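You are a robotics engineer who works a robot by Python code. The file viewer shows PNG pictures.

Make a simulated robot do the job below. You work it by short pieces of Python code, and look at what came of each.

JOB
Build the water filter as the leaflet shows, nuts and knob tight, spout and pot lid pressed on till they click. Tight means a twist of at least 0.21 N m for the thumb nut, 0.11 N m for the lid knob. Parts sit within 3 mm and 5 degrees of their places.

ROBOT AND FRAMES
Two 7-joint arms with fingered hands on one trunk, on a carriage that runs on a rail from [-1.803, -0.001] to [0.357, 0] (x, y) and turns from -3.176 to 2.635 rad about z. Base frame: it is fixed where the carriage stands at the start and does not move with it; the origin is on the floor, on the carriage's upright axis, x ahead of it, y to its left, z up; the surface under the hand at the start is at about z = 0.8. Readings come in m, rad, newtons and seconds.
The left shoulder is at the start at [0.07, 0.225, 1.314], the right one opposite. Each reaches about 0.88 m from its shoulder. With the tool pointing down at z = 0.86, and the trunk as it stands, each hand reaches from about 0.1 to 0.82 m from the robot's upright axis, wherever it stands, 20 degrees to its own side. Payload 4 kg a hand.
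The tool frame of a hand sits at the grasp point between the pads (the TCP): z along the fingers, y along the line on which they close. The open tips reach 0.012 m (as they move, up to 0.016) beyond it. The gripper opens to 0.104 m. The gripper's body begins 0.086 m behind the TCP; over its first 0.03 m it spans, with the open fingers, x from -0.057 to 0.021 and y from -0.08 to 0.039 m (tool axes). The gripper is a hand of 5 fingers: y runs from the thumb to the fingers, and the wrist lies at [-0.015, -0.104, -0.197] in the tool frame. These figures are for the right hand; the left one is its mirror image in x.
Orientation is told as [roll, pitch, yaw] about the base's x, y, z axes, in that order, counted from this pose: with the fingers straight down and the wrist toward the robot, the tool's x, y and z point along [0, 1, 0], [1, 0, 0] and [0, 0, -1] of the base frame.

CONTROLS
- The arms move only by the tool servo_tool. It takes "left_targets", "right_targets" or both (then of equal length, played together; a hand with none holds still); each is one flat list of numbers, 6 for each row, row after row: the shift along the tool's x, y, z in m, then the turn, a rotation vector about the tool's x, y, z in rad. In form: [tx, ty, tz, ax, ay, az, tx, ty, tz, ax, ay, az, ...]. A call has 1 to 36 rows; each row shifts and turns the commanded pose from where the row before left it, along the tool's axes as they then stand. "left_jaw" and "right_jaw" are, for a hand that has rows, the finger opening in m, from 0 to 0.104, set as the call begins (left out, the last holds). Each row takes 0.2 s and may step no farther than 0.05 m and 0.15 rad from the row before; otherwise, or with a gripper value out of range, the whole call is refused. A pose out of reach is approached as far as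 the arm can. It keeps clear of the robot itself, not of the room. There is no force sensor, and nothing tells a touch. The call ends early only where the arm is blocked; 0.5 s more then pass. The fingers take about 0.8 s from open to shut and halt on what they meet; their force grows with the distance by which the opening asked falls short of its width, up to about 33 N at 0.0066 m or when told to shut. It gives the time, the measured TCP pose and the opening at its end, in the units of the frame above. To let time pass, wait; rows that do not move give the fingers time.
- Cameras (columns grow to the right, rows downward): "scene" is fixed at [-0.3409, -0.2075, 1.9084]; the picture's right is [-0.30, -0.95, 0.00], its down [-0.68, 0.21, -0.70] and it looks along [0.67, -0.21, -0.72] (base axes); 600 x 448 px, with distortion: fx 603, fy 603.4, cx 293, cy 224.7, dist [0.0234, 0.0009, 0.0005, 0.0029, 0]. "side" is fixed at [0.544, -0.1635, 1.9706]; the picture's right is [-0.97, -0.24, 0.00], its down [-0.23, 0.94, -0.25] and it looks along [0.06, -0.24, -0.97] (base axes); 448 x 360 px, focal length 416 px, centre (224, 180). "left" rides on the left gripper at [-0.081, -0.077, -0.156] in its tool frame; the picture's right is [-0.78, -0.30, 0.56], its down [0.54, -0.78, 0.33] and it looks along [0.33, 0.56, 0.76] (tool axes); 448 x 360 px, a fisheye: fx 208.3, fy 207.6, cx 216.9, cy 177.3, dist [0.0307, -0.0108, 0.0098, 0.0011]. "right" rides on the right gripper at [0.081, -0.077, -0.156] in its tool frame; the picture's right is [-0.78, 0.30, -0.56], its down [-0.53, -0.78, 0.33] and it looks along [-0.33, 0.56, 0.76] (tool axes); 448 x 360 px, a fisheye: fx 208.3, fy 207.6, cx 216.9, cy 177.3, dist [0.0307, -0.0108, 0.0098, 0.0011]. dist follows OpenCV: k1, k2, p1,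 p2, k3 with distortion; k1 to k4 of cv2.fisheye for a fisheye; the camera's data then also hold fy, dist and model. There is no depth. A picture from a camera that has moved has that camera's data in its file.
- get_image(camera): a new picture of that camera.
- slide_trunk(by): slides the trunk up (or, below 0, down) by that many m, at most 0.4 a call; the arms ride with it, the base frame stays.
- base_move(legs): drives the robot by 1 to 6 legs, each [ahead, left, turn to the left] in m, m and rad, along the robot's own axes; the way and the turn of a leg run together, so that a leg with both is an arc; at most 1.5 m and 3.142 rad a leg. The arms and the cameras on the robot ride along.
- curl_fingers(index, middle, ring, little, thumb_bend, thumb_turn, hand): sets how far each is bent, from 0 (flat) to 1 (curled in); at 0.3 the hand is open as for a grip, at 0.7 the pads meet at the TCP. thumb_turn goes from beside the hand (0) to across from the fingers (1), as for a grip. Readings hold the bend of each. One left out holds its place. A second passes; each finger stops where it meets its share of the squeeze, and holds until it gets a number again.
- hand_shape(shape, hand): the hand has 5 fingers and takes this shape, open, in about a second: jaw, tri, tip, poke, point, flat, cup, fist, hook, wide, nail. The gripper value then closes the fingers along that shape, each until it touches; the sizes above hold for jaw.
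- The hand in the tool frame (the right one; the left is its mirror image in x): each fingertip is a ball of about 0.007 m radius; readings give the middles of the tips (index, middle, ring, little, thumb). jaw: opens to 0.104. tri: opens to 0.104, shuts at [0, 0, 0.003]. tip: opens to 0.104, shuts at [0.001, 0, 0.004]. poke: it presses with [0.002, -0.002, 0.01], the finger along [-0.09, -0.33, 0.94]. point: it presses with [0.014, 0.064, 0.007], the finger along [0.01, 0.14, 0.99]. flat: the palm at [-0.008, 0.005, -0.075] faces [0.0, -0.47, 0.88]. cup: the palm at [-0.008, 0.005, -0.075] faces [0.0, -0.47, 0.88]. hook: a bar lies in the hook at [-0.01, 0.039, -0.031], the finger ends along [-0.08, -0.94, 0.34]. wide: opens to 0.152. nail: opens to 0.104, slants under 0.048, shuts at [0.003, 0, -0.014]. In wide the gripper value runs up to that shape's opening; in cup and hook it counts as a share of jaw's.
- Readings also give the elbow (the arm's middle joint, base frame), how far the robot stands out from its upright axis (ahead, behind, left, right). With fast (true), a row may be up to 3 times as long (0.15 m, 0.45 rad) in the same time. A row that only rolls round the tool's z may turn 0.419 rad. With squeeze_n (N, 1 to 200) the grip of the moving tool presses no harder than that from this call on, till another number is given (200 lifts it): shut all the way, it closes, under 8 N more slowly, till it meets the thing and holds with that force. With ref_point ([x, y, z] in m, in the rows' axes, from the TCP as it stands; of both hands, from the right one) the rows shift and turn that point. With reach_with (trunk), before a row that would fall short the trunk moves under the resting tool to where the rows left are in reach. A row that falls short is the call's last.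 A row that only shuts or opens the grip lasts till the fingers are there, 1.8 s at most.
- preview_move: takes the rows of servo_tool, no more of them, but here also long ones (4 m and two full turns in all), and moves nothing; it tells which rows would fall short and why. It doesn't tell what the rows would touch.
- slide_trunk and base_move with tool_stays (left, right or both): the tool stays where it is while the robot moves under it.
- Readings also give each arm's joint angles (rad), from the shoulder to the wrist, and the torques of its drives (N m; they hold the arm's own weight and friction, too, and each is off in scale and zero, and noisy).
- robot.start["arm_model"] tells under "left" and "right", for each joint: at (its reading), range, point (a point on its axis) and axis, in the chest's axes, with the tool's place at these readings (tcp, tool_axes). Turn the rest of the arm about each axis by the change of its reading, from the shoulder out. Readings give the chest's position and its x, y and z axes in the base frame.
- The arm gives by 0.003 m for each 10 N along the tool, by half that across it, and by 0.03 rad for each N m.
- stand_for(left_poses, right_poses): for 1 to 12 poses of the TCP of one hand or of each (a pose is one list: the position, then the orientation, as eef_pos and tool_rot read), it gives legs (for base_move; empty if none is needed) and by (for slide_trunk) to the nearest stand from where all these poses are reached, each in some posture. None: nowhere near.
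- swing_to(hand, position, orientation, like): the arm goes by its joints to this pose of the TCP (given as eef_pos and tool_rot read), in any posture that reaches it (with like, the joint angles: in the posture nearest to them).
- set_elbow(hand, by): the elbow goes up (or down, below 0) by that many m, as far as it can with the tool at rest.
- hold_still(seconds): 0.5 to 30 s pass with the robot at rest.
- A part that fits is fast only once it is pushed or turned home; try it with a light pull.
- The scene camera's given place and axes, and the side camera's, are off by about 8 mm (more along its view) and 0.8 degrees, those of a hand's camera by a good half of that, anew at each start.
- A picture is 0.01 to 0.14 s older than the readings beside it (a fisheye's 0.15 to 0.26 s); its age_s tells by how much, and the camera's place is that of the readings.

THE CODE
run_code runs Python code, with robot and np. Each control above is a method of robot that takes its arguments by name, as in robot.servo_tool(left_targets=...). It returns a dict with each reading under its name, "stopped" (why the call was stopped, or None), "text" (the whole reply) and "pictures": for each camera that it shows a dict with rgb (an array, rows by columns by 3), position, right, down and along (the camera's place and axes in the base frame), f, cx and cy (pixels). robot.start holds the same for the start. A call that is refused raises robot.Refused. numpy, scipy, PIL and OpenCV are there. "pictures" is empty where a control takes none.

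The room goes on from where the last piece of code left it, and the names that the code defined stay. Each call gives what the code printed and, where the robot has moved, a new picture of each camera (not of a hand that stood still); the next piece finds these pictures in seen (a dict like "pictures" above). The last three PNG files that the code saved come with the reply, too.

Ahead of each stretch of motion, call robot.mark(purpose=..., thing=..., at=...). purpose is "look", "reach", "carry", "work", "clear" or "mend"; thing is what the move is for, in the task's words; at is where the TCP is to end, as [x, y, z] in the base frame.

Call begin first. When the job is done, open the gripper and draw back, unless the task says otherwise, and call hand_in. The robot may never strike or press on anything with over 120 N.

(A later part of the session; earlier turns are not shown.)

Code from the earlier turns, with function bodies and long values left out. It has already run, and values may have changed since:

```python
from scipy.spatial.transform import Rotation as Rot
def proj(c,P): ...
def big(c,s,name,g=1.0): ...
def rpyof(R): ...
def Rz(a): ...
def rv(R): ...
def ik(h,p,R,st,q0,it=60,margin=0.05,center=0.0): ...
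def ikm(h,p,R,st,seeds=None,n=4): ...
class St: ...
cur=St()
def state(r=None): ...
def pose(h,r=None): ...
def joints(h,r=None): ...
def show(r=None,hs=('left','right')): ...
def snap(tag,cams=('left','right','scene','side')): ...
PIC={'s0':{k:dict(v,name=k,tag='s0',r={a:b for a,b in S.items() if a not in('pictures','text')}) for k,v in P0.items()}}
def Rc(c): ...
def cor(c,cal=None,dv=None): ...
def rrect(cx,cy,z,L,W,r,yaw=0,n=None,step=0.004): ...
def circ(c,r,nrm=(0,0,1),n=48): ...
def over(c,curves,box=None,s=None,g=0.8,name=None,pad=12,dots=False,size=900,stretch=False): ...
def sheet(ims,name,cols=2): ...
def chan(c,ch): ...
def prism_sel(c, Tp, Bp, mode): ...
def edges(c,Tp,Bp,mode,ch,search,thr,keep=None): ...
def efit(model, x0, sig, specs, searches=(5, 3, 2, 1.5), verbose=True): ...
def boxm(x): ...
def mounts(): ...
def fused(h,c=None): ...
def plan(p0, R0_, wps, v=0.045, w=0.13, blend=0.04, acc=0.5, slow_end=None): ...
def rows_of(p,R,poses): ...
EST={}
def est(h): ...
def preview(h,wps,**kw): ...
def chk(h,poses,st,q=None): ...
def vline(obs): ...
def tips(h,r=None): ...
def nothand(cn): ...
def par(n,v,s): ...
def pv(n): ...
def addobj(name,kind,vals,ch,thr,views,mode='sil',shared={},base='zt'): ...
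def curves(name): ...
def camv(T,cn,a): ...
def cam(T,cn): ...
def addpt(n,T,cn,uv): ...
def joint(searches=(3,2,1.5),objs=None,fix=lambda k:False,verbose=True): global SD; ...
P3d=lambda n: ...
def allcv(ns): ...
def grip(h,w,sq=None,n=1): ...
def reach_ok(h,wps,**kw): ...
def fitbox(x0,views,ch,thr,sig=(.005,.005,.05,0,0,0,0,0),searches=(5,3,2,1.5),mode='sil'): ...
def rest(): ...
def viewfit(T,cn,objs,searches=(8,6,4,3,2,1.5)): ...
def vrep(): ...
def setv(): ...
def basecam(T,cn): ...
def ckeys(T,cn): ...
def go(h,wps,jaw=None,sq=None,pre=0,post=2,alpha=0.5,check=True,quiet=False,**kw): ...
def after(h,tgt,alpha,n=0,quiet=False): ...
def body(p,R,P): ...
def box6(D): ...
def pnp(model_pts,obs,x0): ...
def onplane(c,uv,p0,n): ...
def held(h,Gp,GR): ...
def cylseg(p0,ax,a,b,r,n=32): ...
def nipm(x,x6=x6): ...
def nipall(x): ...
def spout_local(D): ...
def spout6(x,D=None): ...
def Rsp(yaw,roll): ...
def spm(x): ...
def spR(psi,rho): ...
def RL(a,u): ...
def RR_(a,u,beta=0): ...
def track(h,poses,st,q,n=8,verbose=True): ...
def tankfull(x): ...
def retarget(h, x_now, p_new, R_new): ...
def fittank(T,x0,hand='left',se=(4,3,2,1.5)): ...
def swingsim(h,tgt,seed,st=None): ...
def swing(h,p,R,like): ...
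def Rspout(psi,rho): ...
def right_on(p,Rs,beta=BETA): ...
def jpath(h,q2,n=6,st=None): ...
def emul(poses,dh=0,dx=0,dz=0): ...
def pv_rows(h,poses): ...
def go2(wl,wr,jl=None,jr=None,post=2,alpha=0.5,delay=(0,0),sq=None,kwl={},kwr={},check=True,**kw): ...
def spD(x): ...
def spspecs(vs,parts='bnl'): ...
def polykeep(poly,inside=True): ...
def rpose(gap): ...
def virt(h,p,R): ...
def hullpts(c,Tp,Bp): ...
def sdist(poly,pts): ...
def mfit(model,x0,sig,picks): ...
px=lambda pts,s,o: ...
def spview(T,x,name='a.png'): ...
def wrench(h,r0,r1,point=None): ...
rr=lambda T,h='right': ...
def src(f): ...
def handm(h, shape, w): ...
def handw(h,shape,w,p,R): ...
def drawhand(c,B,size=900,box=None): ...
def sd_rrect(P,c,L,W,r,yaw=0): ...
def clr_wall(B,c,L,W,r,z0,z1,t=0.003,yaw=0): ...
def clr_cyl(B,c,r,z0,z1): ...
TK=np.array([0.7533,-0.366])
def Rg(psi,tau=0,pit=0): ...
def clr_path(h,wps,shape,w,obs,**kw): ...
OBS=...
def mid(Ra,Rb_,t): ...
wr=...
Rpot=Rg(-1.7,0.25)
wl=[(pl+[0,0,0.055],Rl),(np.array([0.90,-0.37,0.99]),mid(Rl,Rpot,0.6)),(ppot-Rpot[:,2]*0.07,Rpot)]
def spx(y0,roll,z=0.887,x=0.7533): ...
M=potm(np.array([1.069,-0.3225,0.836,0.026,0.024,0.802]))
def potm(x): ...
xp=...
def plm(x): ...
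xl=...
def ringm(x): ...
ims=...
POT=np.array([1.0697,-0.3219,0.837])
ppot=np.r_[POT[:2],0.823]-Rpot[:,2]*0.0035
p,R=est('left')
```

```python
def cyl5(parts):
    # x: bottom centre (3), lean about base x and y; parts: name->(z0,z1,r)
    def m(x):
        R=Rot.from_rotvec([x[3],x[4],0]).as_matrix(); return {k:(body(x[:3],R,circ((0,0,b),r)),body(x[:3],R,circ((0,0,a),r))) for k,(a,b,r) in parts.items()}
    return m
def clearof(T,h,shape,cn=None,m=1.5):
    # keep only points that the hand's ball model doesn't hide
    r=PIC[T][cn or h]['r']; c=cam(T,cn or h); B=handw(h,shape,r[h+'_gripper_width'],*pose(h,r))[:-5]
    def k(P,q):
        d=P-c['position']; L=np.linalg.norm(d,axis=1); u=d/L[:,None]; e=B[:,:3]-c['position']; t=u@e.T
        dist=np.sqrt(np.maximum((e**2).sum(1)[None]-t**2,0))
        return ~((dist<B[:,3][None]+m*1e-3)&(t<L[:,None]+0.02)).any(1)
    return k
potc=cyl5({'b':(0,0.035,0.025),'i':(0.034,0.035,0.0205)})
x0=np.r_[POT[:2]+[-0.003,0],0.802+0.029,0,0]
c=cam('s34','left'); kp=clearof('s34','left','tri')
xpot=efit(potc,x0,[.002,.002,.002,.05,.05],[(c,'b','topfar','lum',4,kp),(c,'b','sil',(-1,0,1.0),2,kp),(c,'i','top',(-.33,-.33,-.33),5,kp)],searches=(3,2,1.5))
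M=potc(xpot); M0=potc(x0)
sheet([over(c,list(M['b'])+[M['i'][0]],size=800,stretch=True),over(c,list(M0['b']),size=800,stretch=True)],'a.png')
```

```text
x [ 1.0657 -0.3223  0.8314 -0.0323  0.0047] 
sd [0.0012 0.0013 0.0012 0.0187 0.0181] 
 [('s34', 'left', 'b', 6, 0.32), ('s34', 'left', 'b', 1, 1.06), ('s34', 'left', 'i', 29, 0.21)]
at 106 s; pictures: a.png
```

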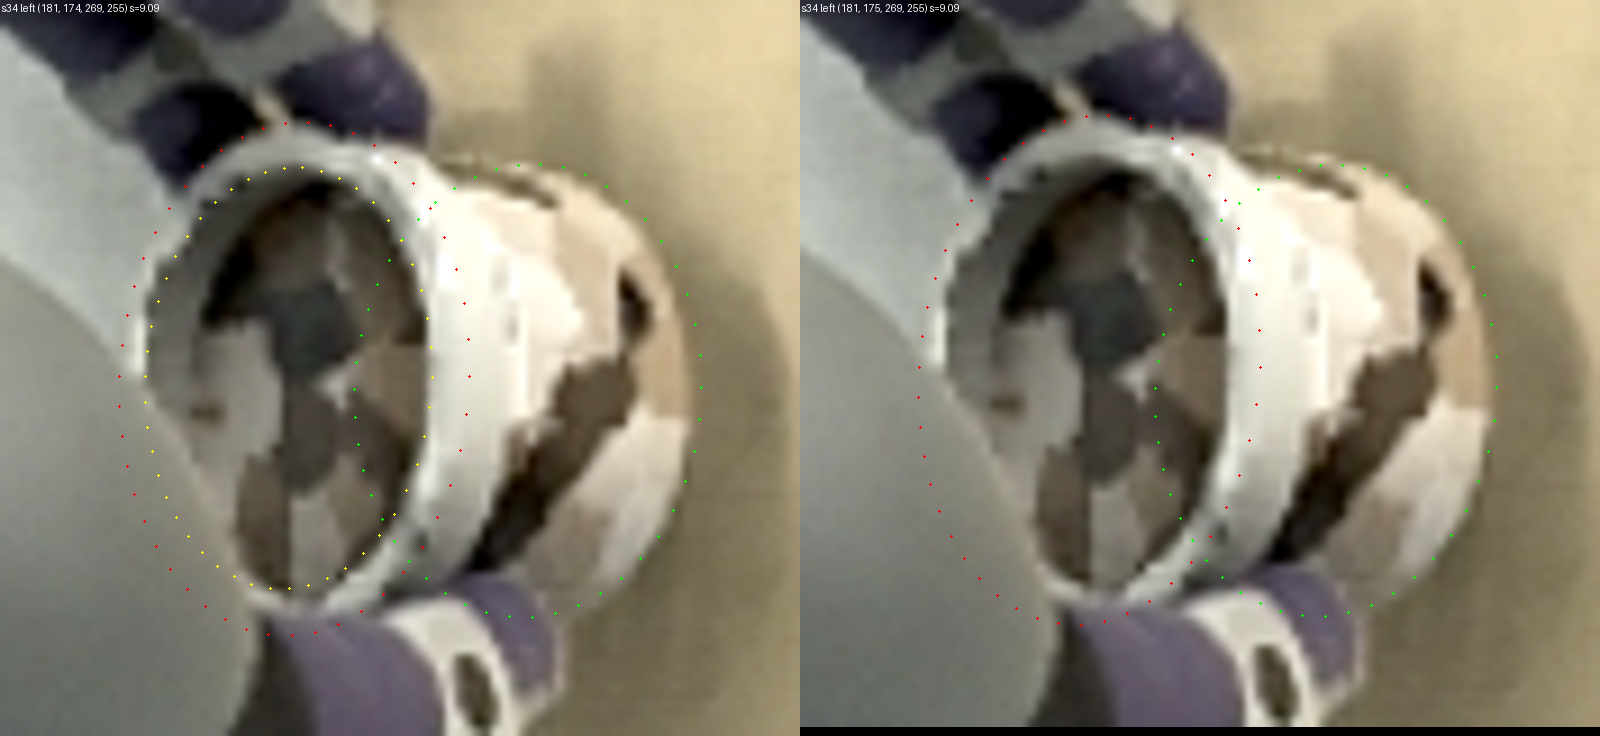

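```python
xpot=np.array([1.066,-0.3222,0.831,0,0,0])
def place(h,x6,p_new,dyaw=0,p_hand=None):
    p,R=p_hand or fused(h); Rk=Rot.from_rotvec(x6[3:6]).as_matrix(); D=Rz(dyaw)@Rk.T
    return np.array(p_new)+D@(p-x6[:3]),D@R
pp,Rp=place('left',xpot,[TK[0],TK[1],0.872],-1.6); print(pp,rpyof(Rp))
p,R=est('left')
wl=[(np.array([1.02,-0.325,0.93]),mid(R,Rp,0.15)),(np.array([0.90,-0.35,1.005]),mid(R,Rp,0.6)),(np.r_[pp[:2],1.01],Rp),(pp,Rp)]
clr_path('left',wl,'tri',0.046,OBS,blend=0.03)
ps=plan(p,R,wl,blend=0.03,v=0.015,w=0.045); print('pot clr',min(clr_wall(np.c_[body(p_-[0,0,0.025],np.eye(3),circ((0,0,0),0.025)),np.zeros(48)],TK,0.1896,0.1146,0.017,0.85,0.959).min() for p_,R_ in ps))
go('left',wl,blend=0.03,slow_end=0.25)
snap('s35'); big(cam('s35','left'),2.5,'a.png'); big(cam('s35','right'),2.5,'b.png')
```

```text
[ 0.7534 -0.3649  0.8972] [0.2512 0.0005 2.9794]
left 45 {'tank': (0.01, array([ 0.753, -0.365,  0.897])), 'stand': (0.025, array([ 0.753, -0.365,  0.897])), 'spout': (0.04, array([ 0.753, -0.365,  0.897])), 'wall': (0.02, array([ 1.061, -0.322,  0.863])), 'rods': (0.082, array([ 1.046, -0.323,  0.888]))}
pot clr 0.021916606904624172
left 19 rows; at [ 0.7551 -0.3656  0.8973] err mm [ 1.7 -0.8  0.1] rot [-4.  2.  1.] w 0.0439 q [0.984, 0.234, -1.058, 1.094, 1.597, -1.557, -1.934] elb [0.8089, -0.0334, 1.102] tq [19.11, -0.22, 5.13, 2.89, 1.02, 0.2, 0.26]
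at 110 s; pictures: scene, left, side, a.png, b.png
```

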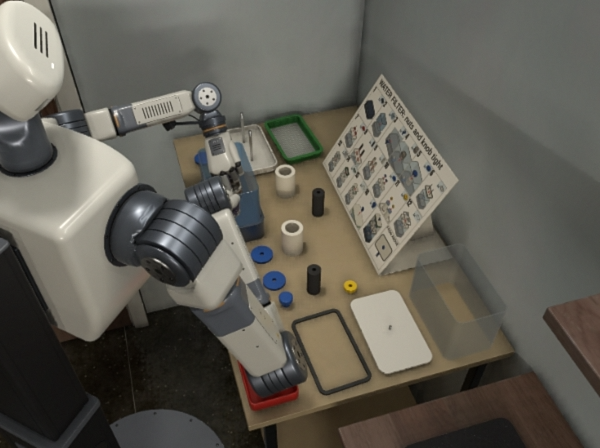

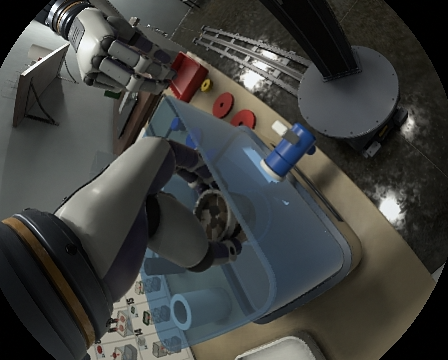

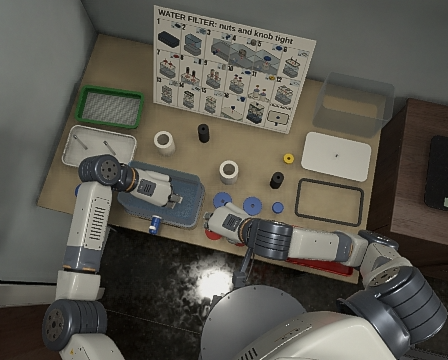

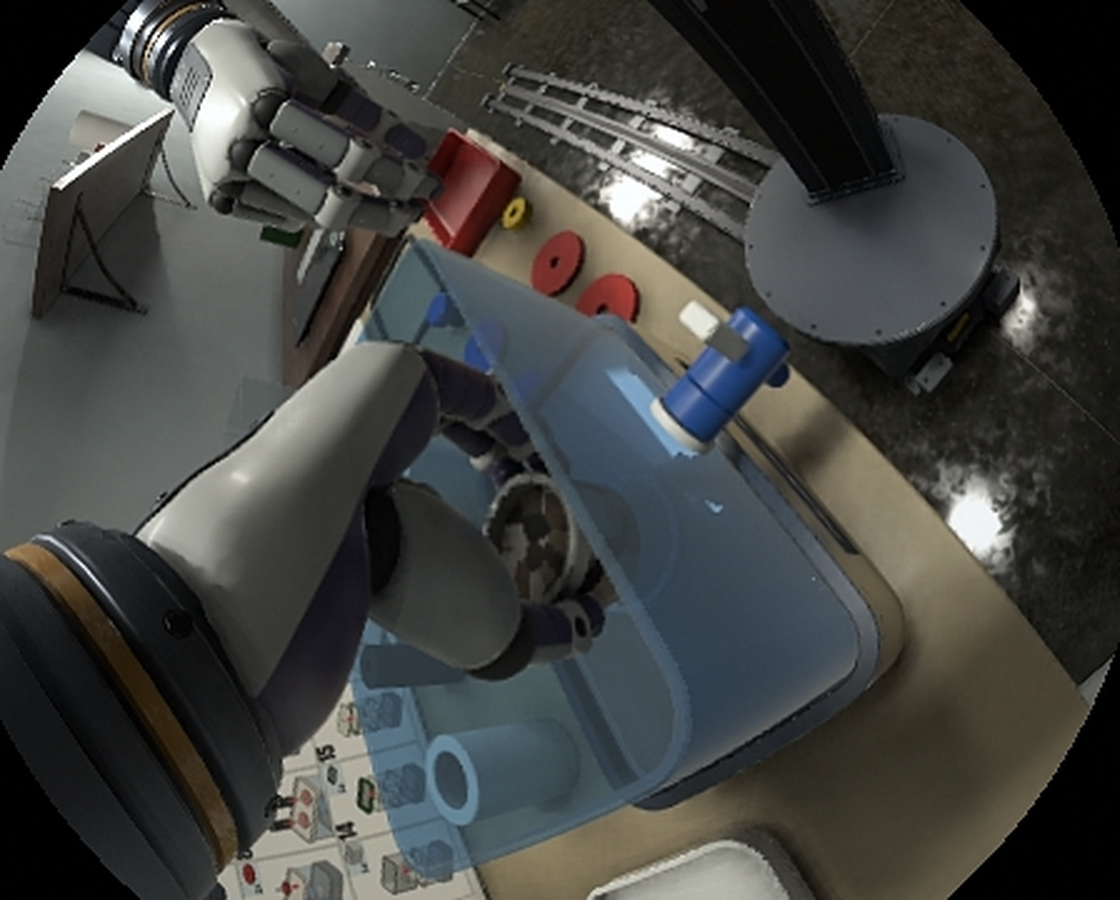

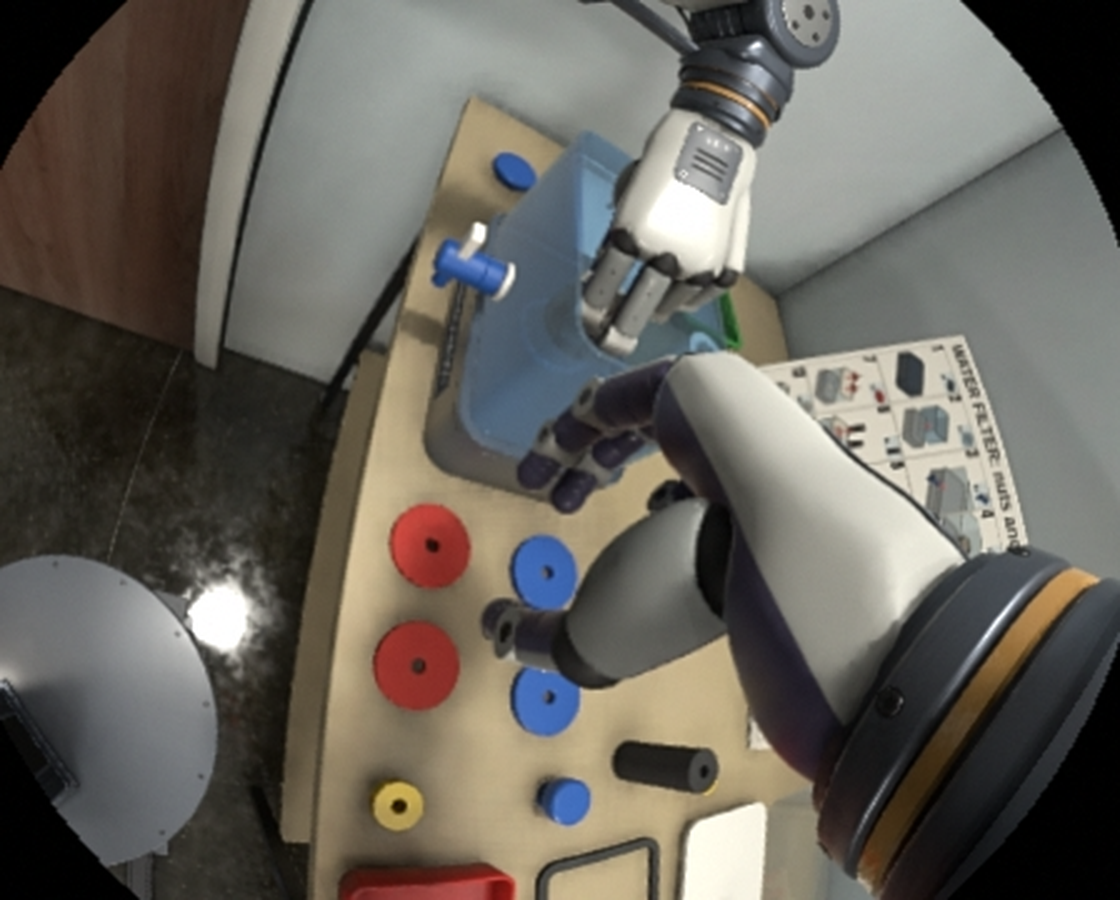

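```python
c=cam('s35','left'); kp=clearof('s35','left','tri')
def carry(h,x6,T0,T1=None):
    p0,R0=fused(h,PIC[T0][h]); p1,R1=fused(h,PIC[T1][h]) if T1 else fused(h)
    D=R1@R0.T; Rk=D@Rot.from_rotvec(np.r_[x6[3:5],x6[5] if len(x6)>5 else 0]).as_matrix(); return np.r_[p1+D@(x6[:3]-p0),rv(Rk)]
def lean(x6): 
    u=Rot.from_rotvec(x6[3:6]).as_matrix()[:,2]; return np.r_[x6[:3],-u[1],u[0]]
x0=lean(carry('left',xpot,'s34','s35')); print(x0)
M0=potc(x0); ring=[circ((TK[0],TK[1],0.858),0.027),circ((TK[0],TK[1],0.858),0.030)]
bx=(185,175,285,255)
sheet([over(c,list(M0['b'])+ring,box=bx,s=9,stretch=True,g=0.6),over(c,[np.zeros((1,3))],box=bx,s=9,stretch=True,g=0.6),over(cam('s35','right'),list(M0['b'])+ring,box=(195,100,265,160),s=12,stretch=True),over(cam('s34','left'),[np.zeros((1,3))],box=bx,s=9,stretch=True,g=0.6)],'a.png')
```

```text
[ 0.7549 -0.3669  0.8721 -0.0042  0.0021]
at 110 s; pictures: a.png
```

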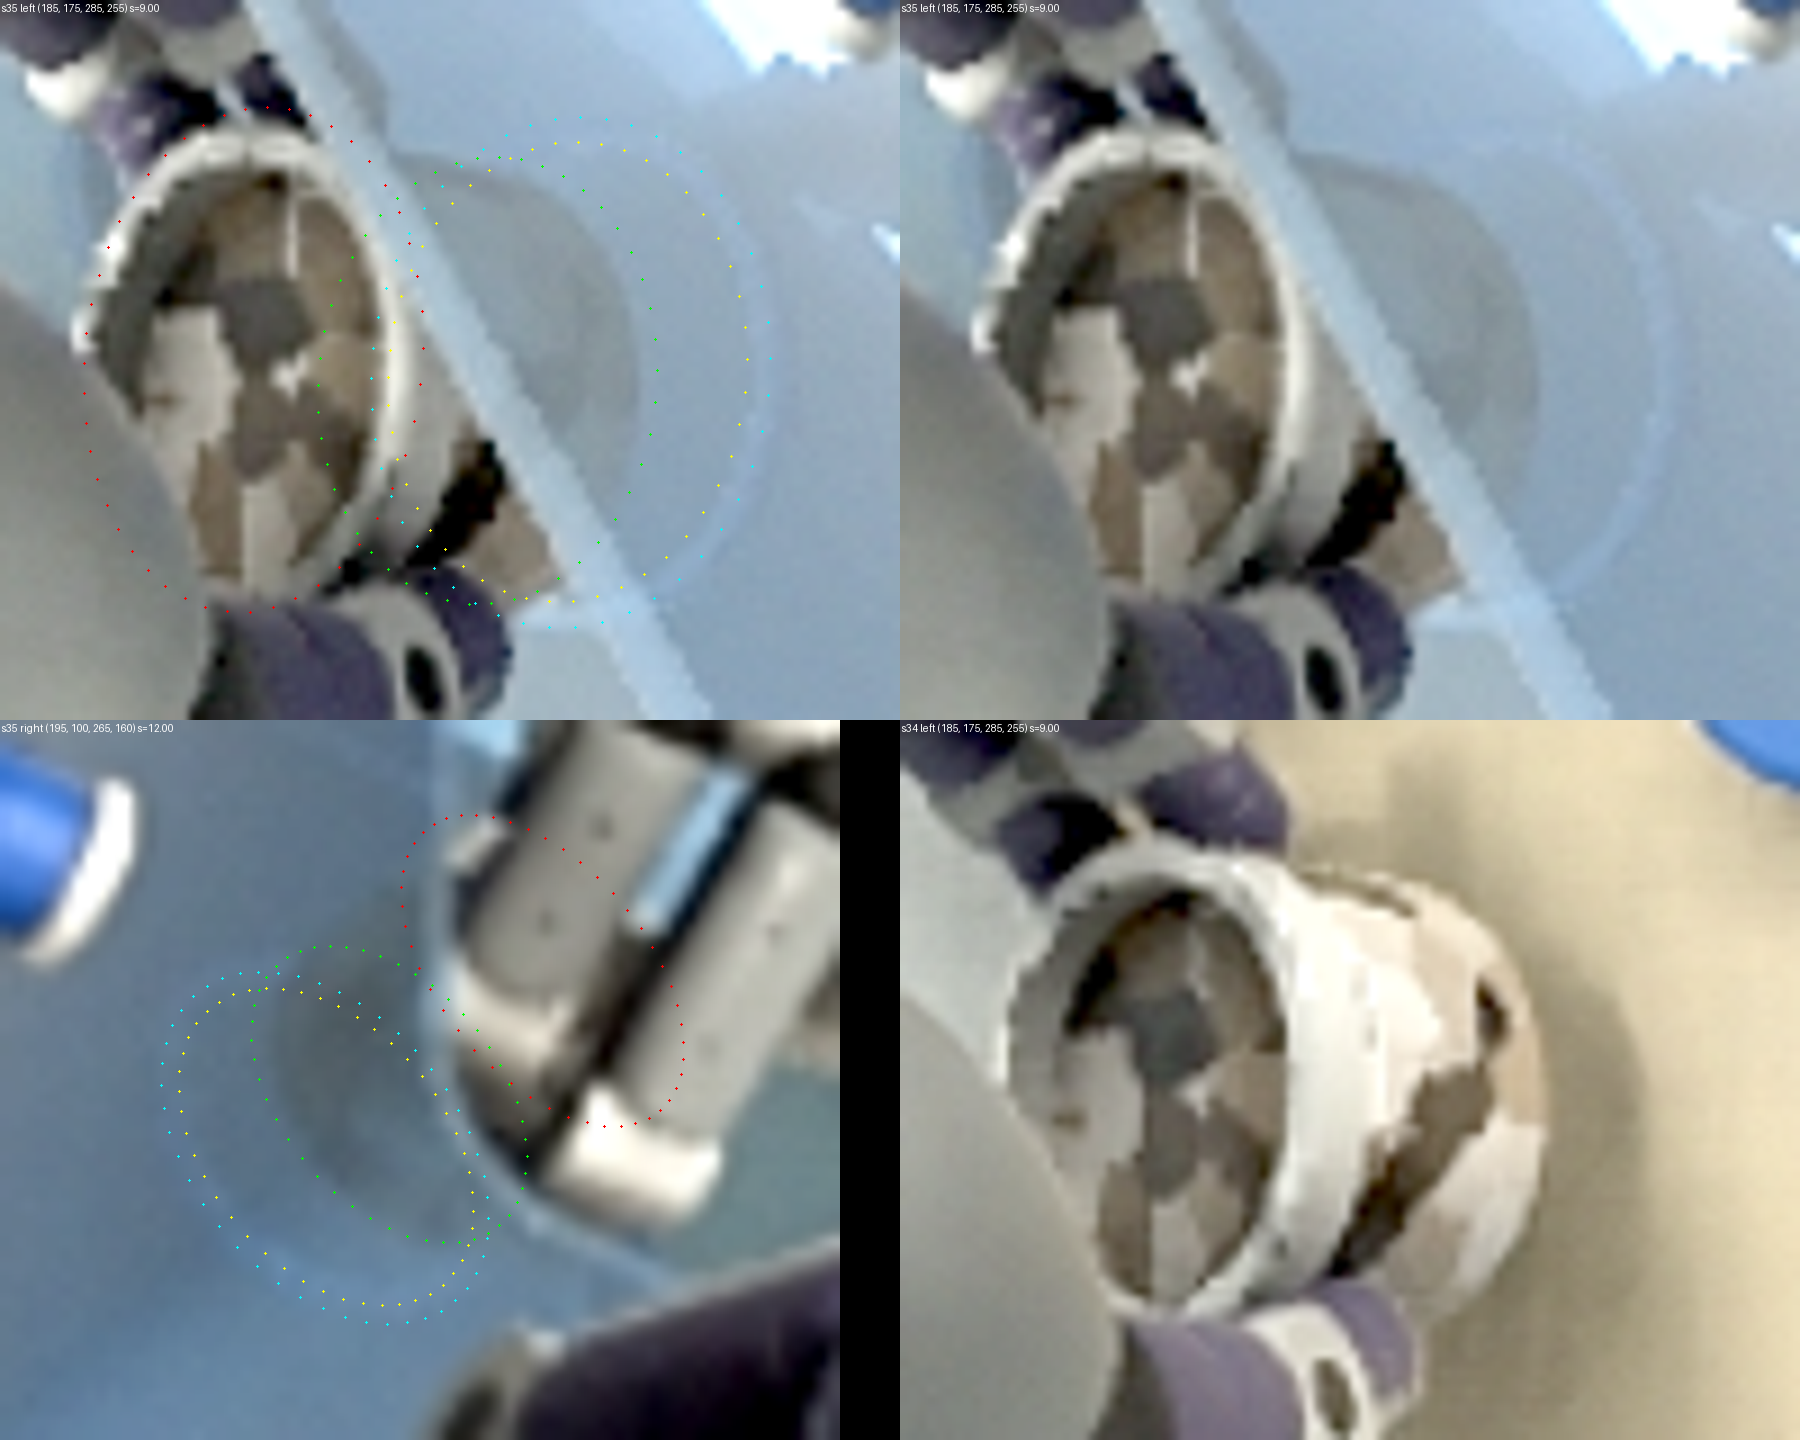

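```python
def ringm(x): return {'o':(circ(x[:3],x[3]),circ(x[:3]-[0,0,0.001],x[3])),'i':(circ(x[:3],x[4]),circ(x[:3]-[0,0,0.001],x[4]))}
box_=lambda u0,v0,u1,v1:(lambda P,q:(q[:,0]>u0)&(q[:,0]<u1)&(q[:,1]>v0)&(q[:,1]<v1))
bl=(0,.3,.7); nb=(0,-.3,-.7)
xr=efit(ringm,[TK[0],TK[1],0.858,0.030,0.027],[.002,.002,.004,.002,.002],[(cam('s32','left'),'o','top',bl,3),(cam('s32','left'),'i','top',nb,3),(c,'o','top',bl,1,box_(250,180,300,240)),(c,'i','top',nb,1,box_(250,180,300,240)),(cam('s33','side'),'o','top',bl,1.5)],searches=(2,1.5))
potc=cyl5({'b':(0,0.028,0.0238),'c':(0.028,0.035,0.0245),'i':(0.034,0.035,0.0205)})
pk=[(c,'b',px([(410,152),(470,160),(540,177),(590,225),(622,290),(640,370),(636,440),(615,510)],9,(185,175)),0.5),(c,'c',px([(78,325),(100,235),(150,178),(200,140),(255,126)],9,(185,175)),0.6),(c,'i',px([(386,380),(380,300),(355,225),(270,168),(200,185),(95,330),(370,470)],9,(185,175)),0.6),
    (cam('s35','right'),'b',px([(272,340),(280,400),(320,460),(400,500)],12,(195,100)),1.0)]
xpot=mfit(potc,x0,[.0015,.0015,.001,.03,.03],pk)
M=potc(xpot); RM=ringm(xr)
sheet([over(c,list(M['b'])+[M['c'][0],M['i'][0],RM['o'][0],RM['i'][0]],box=bx,s=9,stretch=True,g=0.6),over(cam('s35','right'),list(M['b'])+[RM['o'][0]],box=(195,100,265,160),s=12,stretch=True)],'a.png')
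```

```text
x [ 0.7541 -0.3647  0.8588  0.0301  0.0268] 
sd [0.0001 0.0001 0.0003 0.0001 0.0001] 
 [('s32', 'left', 'o', 48, 0.14), ('s32', 'left', 'i', 48, 0.12), ('s35', 'left', 'o', 16, 0.21), ('s35', 'left', 'i', 20, 0.27), ('s33', 'side', 'o', 39, 0.64)]
x [ 0.7546 -0.3673  0.873   0.0128  0.0432] sd [0.0005 0.0004 0.0005 0.0104 0.0126]
s35 left b [ 0.3  0.4  0.5 -0.1 -0.5 -0.1  0.3  0.9]
s35 left c [ 0.5  0.9 -0.3 -0.4 -0.2]
s35 left i [-0.3 -0.1  0.5 -0.1 -0.9  1.1 -0.1]
s35 right b [-0.2  1.1  1.4  0.1]
at 110 s; pictures: a.png
```

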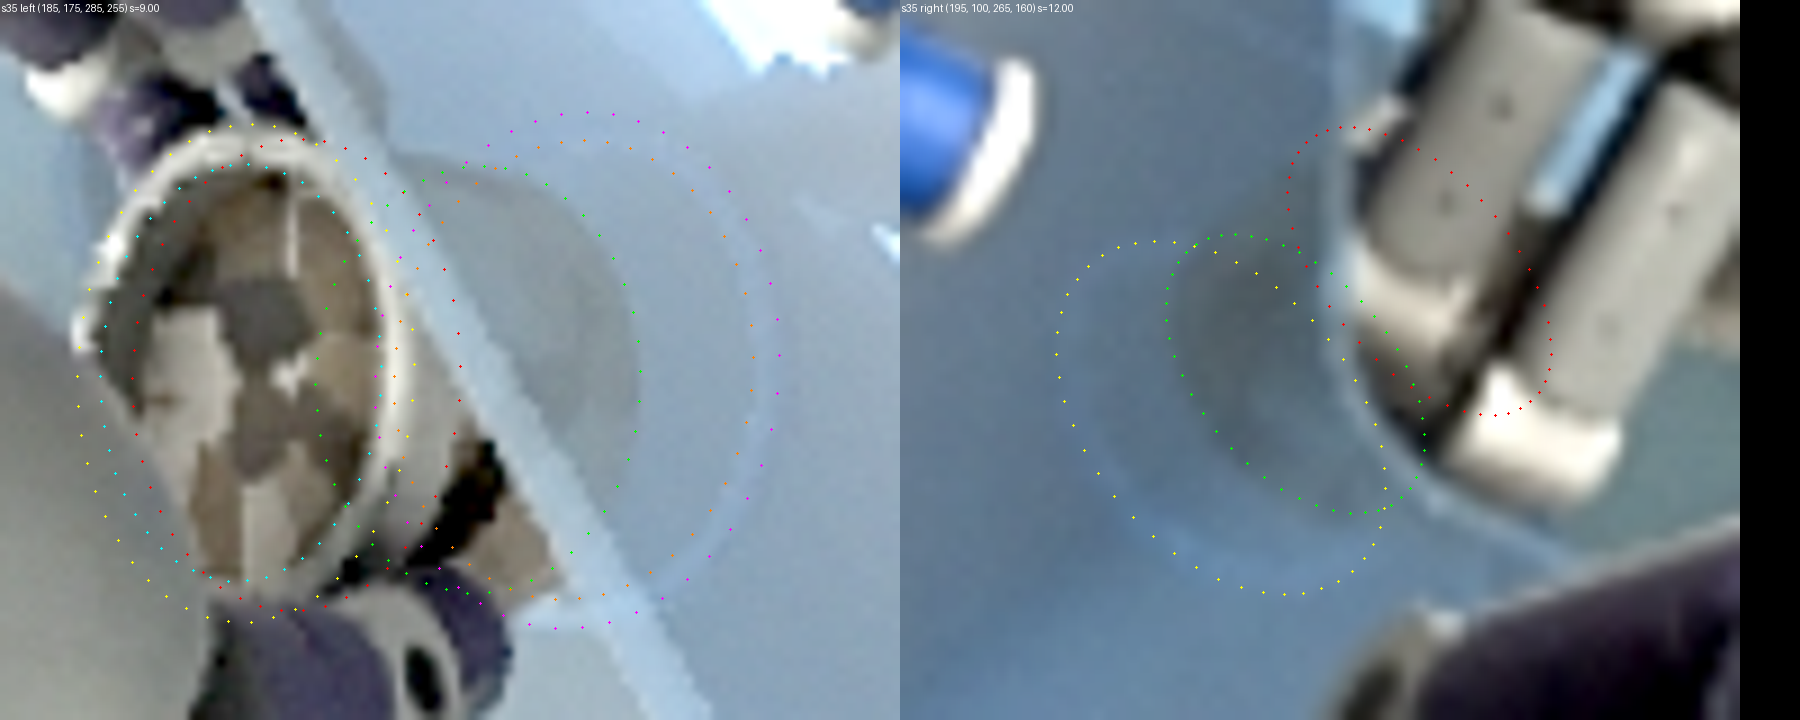

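```python
RING=xr[:3].copy()
x6=np.r_[xpot[:3],0.7*xpot[3:5],0]
pm,Rm=fused('left'); pt,Rt=place('left',x6,[RING[0],RING[1],0.8535])
print(pt-pm, est('left')[0]-pm)
r0=cur.r
EST['left']=(pm,Rm)
go('left',[(pt+[0,0,0.009],Rt),(pt,Rt)],v=0.008,blend=0.003,alpha=0)
print(wrench('left',r0,cur.r))
snap('s36'); c=cam('s36','left'); M=potc(np.r_[RING[:2],0.854,0,0])
over(c,list(M['b'])+[M['c'][0],M['i'][0],RM['o'][0],RM['i'][0]],box=bx,s=11,stretch=True,g=0.6,name='a.png')
```

```text
[-0.0012  0.0028 -0.0195] [-0.0008  0.0004 -0.0001]
left 6 rows; at [ 0.7539 -0.3617  0.8812] err mm [-0.   1.2  3.4] rot [-2.  3.  0.] w 0.0435 q [0.958, 0.244, -1.068, 1.117, 1.564, -1.522, -1.943] elb [0.8093, -0.0252, 1.0928] tq [16.77, -1.18, 3.21, 2.1, 0.54, 0.51, 0.07]
[-1.3  -2.38 -6.53  0.04 -0.09 -0.16]
at 111 s; pictures: scene, left, side, a.png
```

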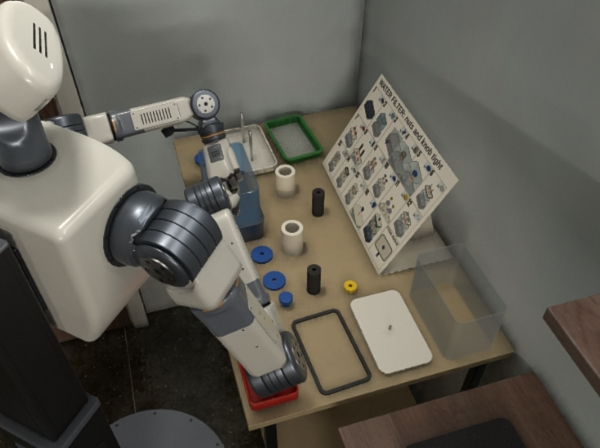

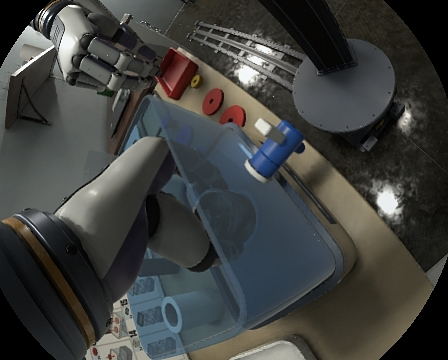

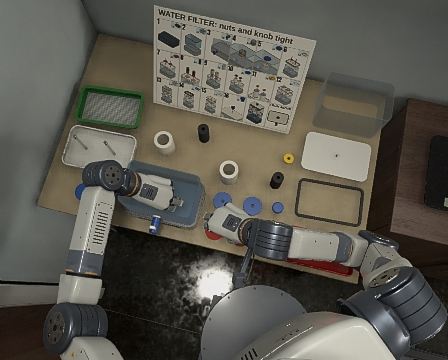

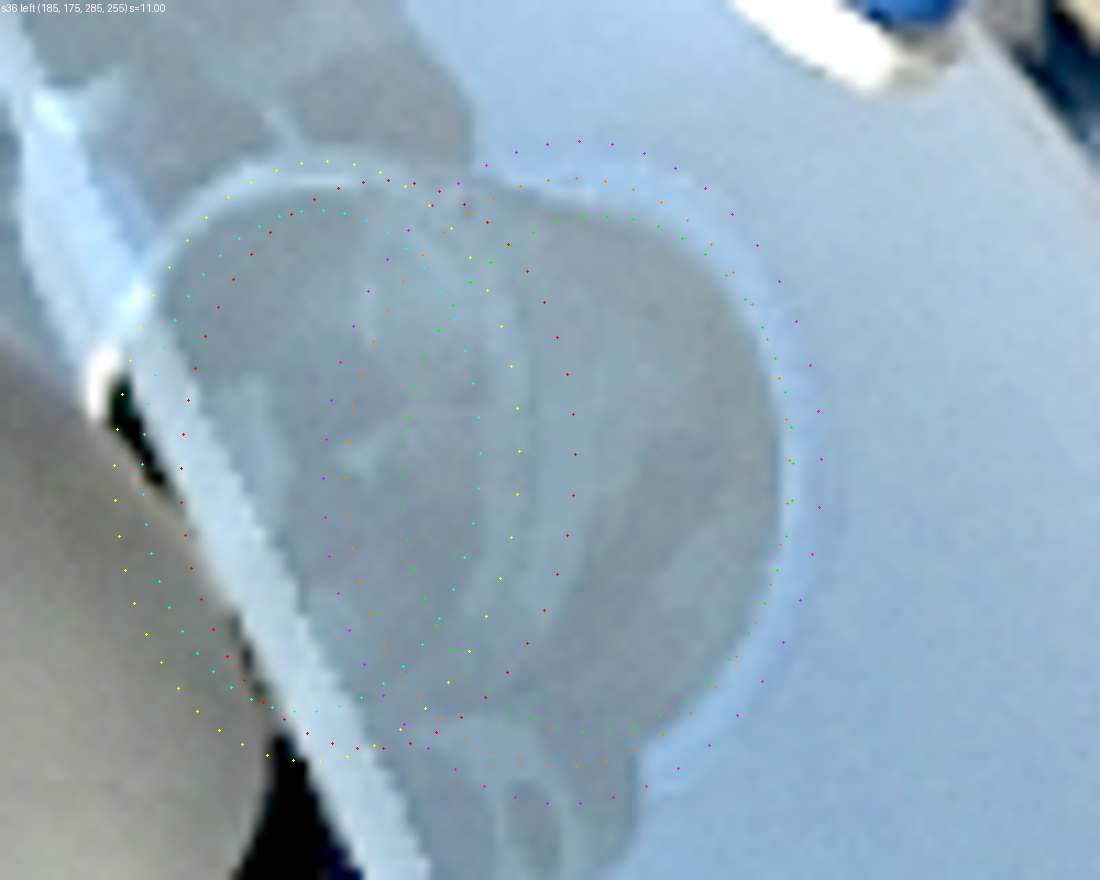

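```python
p,R=est('left')
robot.mark(purpose='clear',thing='mineral pot',at=[0.81,-0.365,1.0])
Rv=Rg(-2.3,0.2)
wl=[(p+[0,0,0.10],R),(np.array([0.81,-0.365,1.0]),Rv)]
clr_path('left',wl,'tri',0.064,OBS,blend=0.02)
vc=virt('left',*wl[-1]); print(vc['position'],proj(vc,np.array([[0.754,-0.365,0.89]])))
go('left',wl,jaw=0.064,pre=2,blend=0.02,v=0.04,acc=0.35)
snap('s37'); c=cam('s37','left'); big(c,2.5,'b.png')
cv=list(M['b'])+[M['c'][0],M['i'][0],RM['o'][0],RM['i'][0]]
sheet([over(c,cv,size=800,stretch=True),over(cam('s37','right'),cv,size=800,stretch=True),over(cam('s37','side'),cv,size=800,stretch=True),over(cam('s37','scene'),cv,size=800,stretch=True)],'a.png')
```

```text
left 31 {'tank': (0.004, array([ 0.754, -0.363,  0.885])), 'stand': (0.011, array([ 0.754, -0.363,  0.885])), 'spout': (0.032, array([ 0.754, -0.363,  0.885])), 'wall': (0.207, array([ 0.784, -0.364,  0.99 ])), 'rods': (0.161, array([ 0.754, -0.363,  0.885]))}
[ 0.781  -0.2354  1.1368] [[290.0831 181.0282]]
left 17 rows; at [ 0.809  -0.3659  1.0007] err mm [-1.  -0.9  0.7] rot [ 2. -2. -1.] w 0.0636 q [0.991, 0.473, -0.944, 1.566, 1.319, -1.253, -0.773] elb [0.8513, 0.0396, 1.1128] tq [18.29, 1.79, 6.0, 2.15, 0.54, 0.73, 0.15]
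at 115 s; pictures: scene, left, side, b.png, a.png
```

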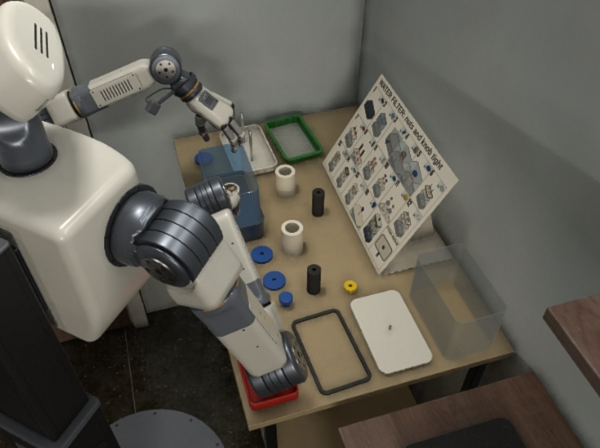

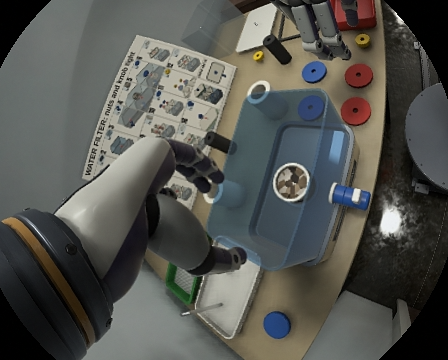

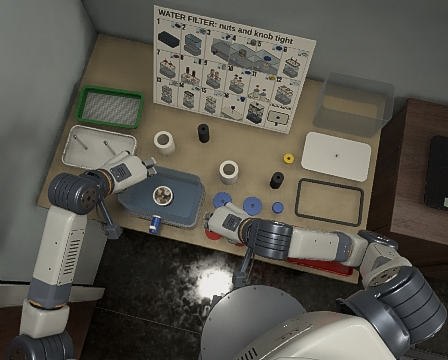

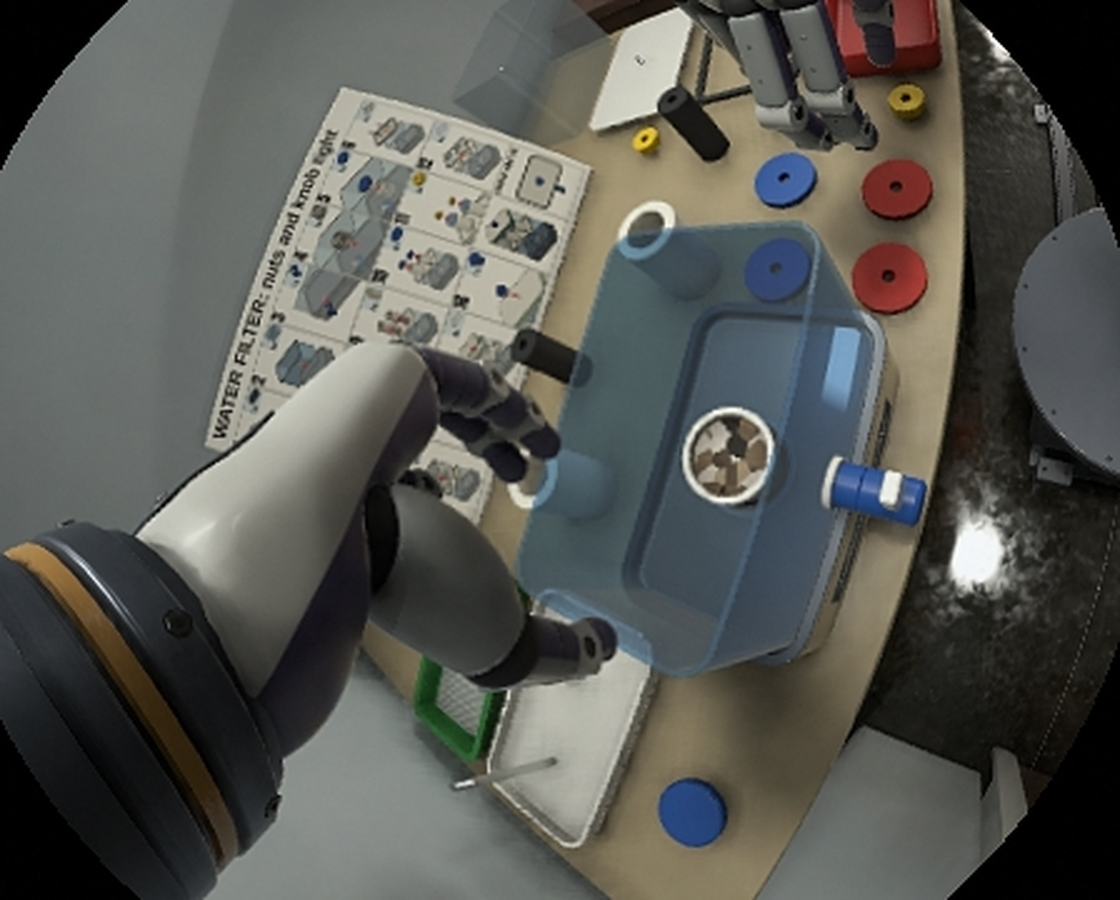

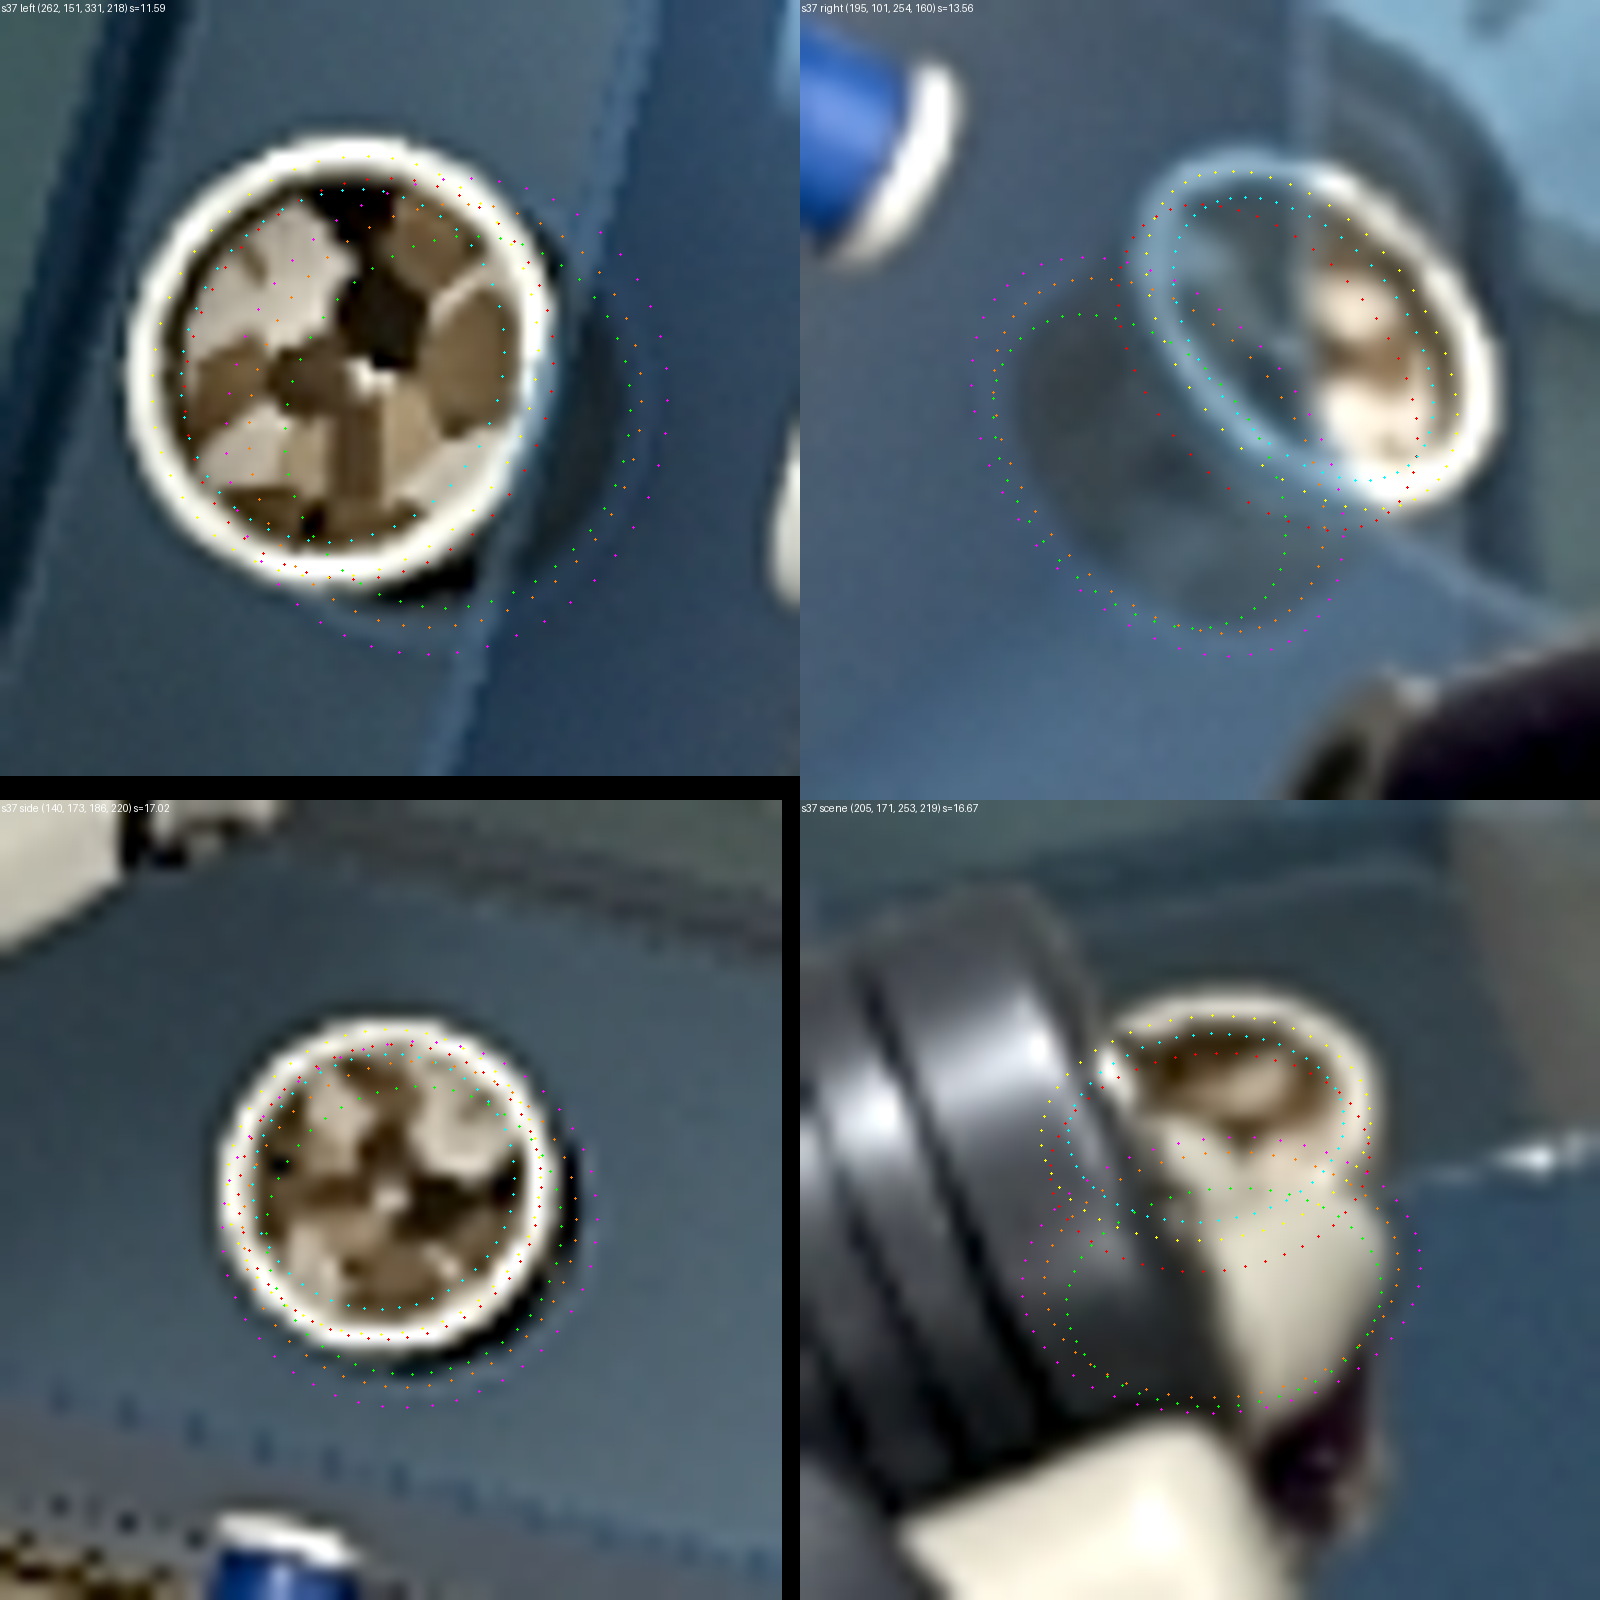

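```python
def rim7(x):
    R=Rot.from_rotvec([x[3],x[4],0]).as_matrix()
    return {'o':(body(x[:3],R,circ((0,0,0),x[5])),body(x[:3],R,circ((0,0,-0.002),x[5]))),'i':(body(x[:3],R,circ((0,0,0),x[6])),body(x[:3],R,circ((0,0,-0.002),x[6])))}
nl=(-.33,-.33,-.33)
sp=[]
for cn in ('left','right','side'): sp+=[(cam('s37',cn),'o','top','lum',8),(cam('s37',cn),'i','top',nl,8)]
sp+=[(cam('s37','scene'),'o','topfar','lum',8,box_(223,170,240,190)),(cam('s37','scene'),'i','topfar',nl,8,box_(224,170,240,190))]
xt=efit(rim7,[RING[0],RING[1],0.891,0,0,0.026,0.0215],[.003,.003,.004,.1,.1,.002,.002],sp,searches=(2,1.5,1.2))
sp=[]
for T,cn in (('s0','side'),('s32','left'),('s22','right'),('s0','scene'),('s33','left'),('s16','left')): sp+=[(cam(T,cn),'o','topfar','lum',8),(cam(T,cn),'i','top',nl,8)]
xt0=efit(rim7,[POT[0],POT[1],0.837,0,0,0.026,0.0215],[.003,.003,.004,.001,.001,.002,.002],sp,searches=(2,1.5,1.2))
MM=rim7(xt); cv=[MM['o'][0],MM['i'][0],RM['o'][0]]
sheet([over(cam('s37',cn),cv,size=700,stretch=True) for cn in ('left','right','side','scene')],'a.png')
```

```text
x [ 0.7538 -0.3639  0.892  -0.0941  0.0004  0.0259  0.0218] 
sd [0.0001 0.0002 0.0003 0.0152 0.0131 0.0001 0.0001] 
 [('s37', 'left', 'o', 48, 0.13), ('s37', 'left', 'i', 48, 0.14), ('s37', 'right', 'o', 48, 0.22), ('s37', 'right', 'i', 43, 0.2), ('s37', 'side', 'o', 48, 0.15), ('s37', 'side', 'i', 48, 0.23), ('s37', 'scene', 'o', 15, 0.15), ('s37', 'scene', 'i', 15, 0.55)]
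x [ 1.0693 -0.3228  0.8369  0.     -0.      0.0264  0.0208] 
sd [0.0003 0.0002 0.0003 0.001  0.001  0.0002 0.0002] 
 [('s0', 'side', 'o', 25, 0.08), ('s0', 'side', 'i', 48, 0.18), ('s32', 'left', 'o', 25, 0.37), ('s32', 'left', 'i', 48, 0.22), ('s22', 'right', 'o', 25, 0.18), ('s22', 'right', 'i', 48, 0.21), ('s0', 'scene', 'o', 24, 0.04), ('s0', 'scene', 'i', 48, 0.19), ('s33', 'left', 'o', 27, 1.15), ('s33', 'left', 'i', 41, 0.59), ('s16', 'left', 'o', 24, 0.24), ('s16', 'left', 'i', 44, 0.34)]
at 115 s; pictures: a.png
```

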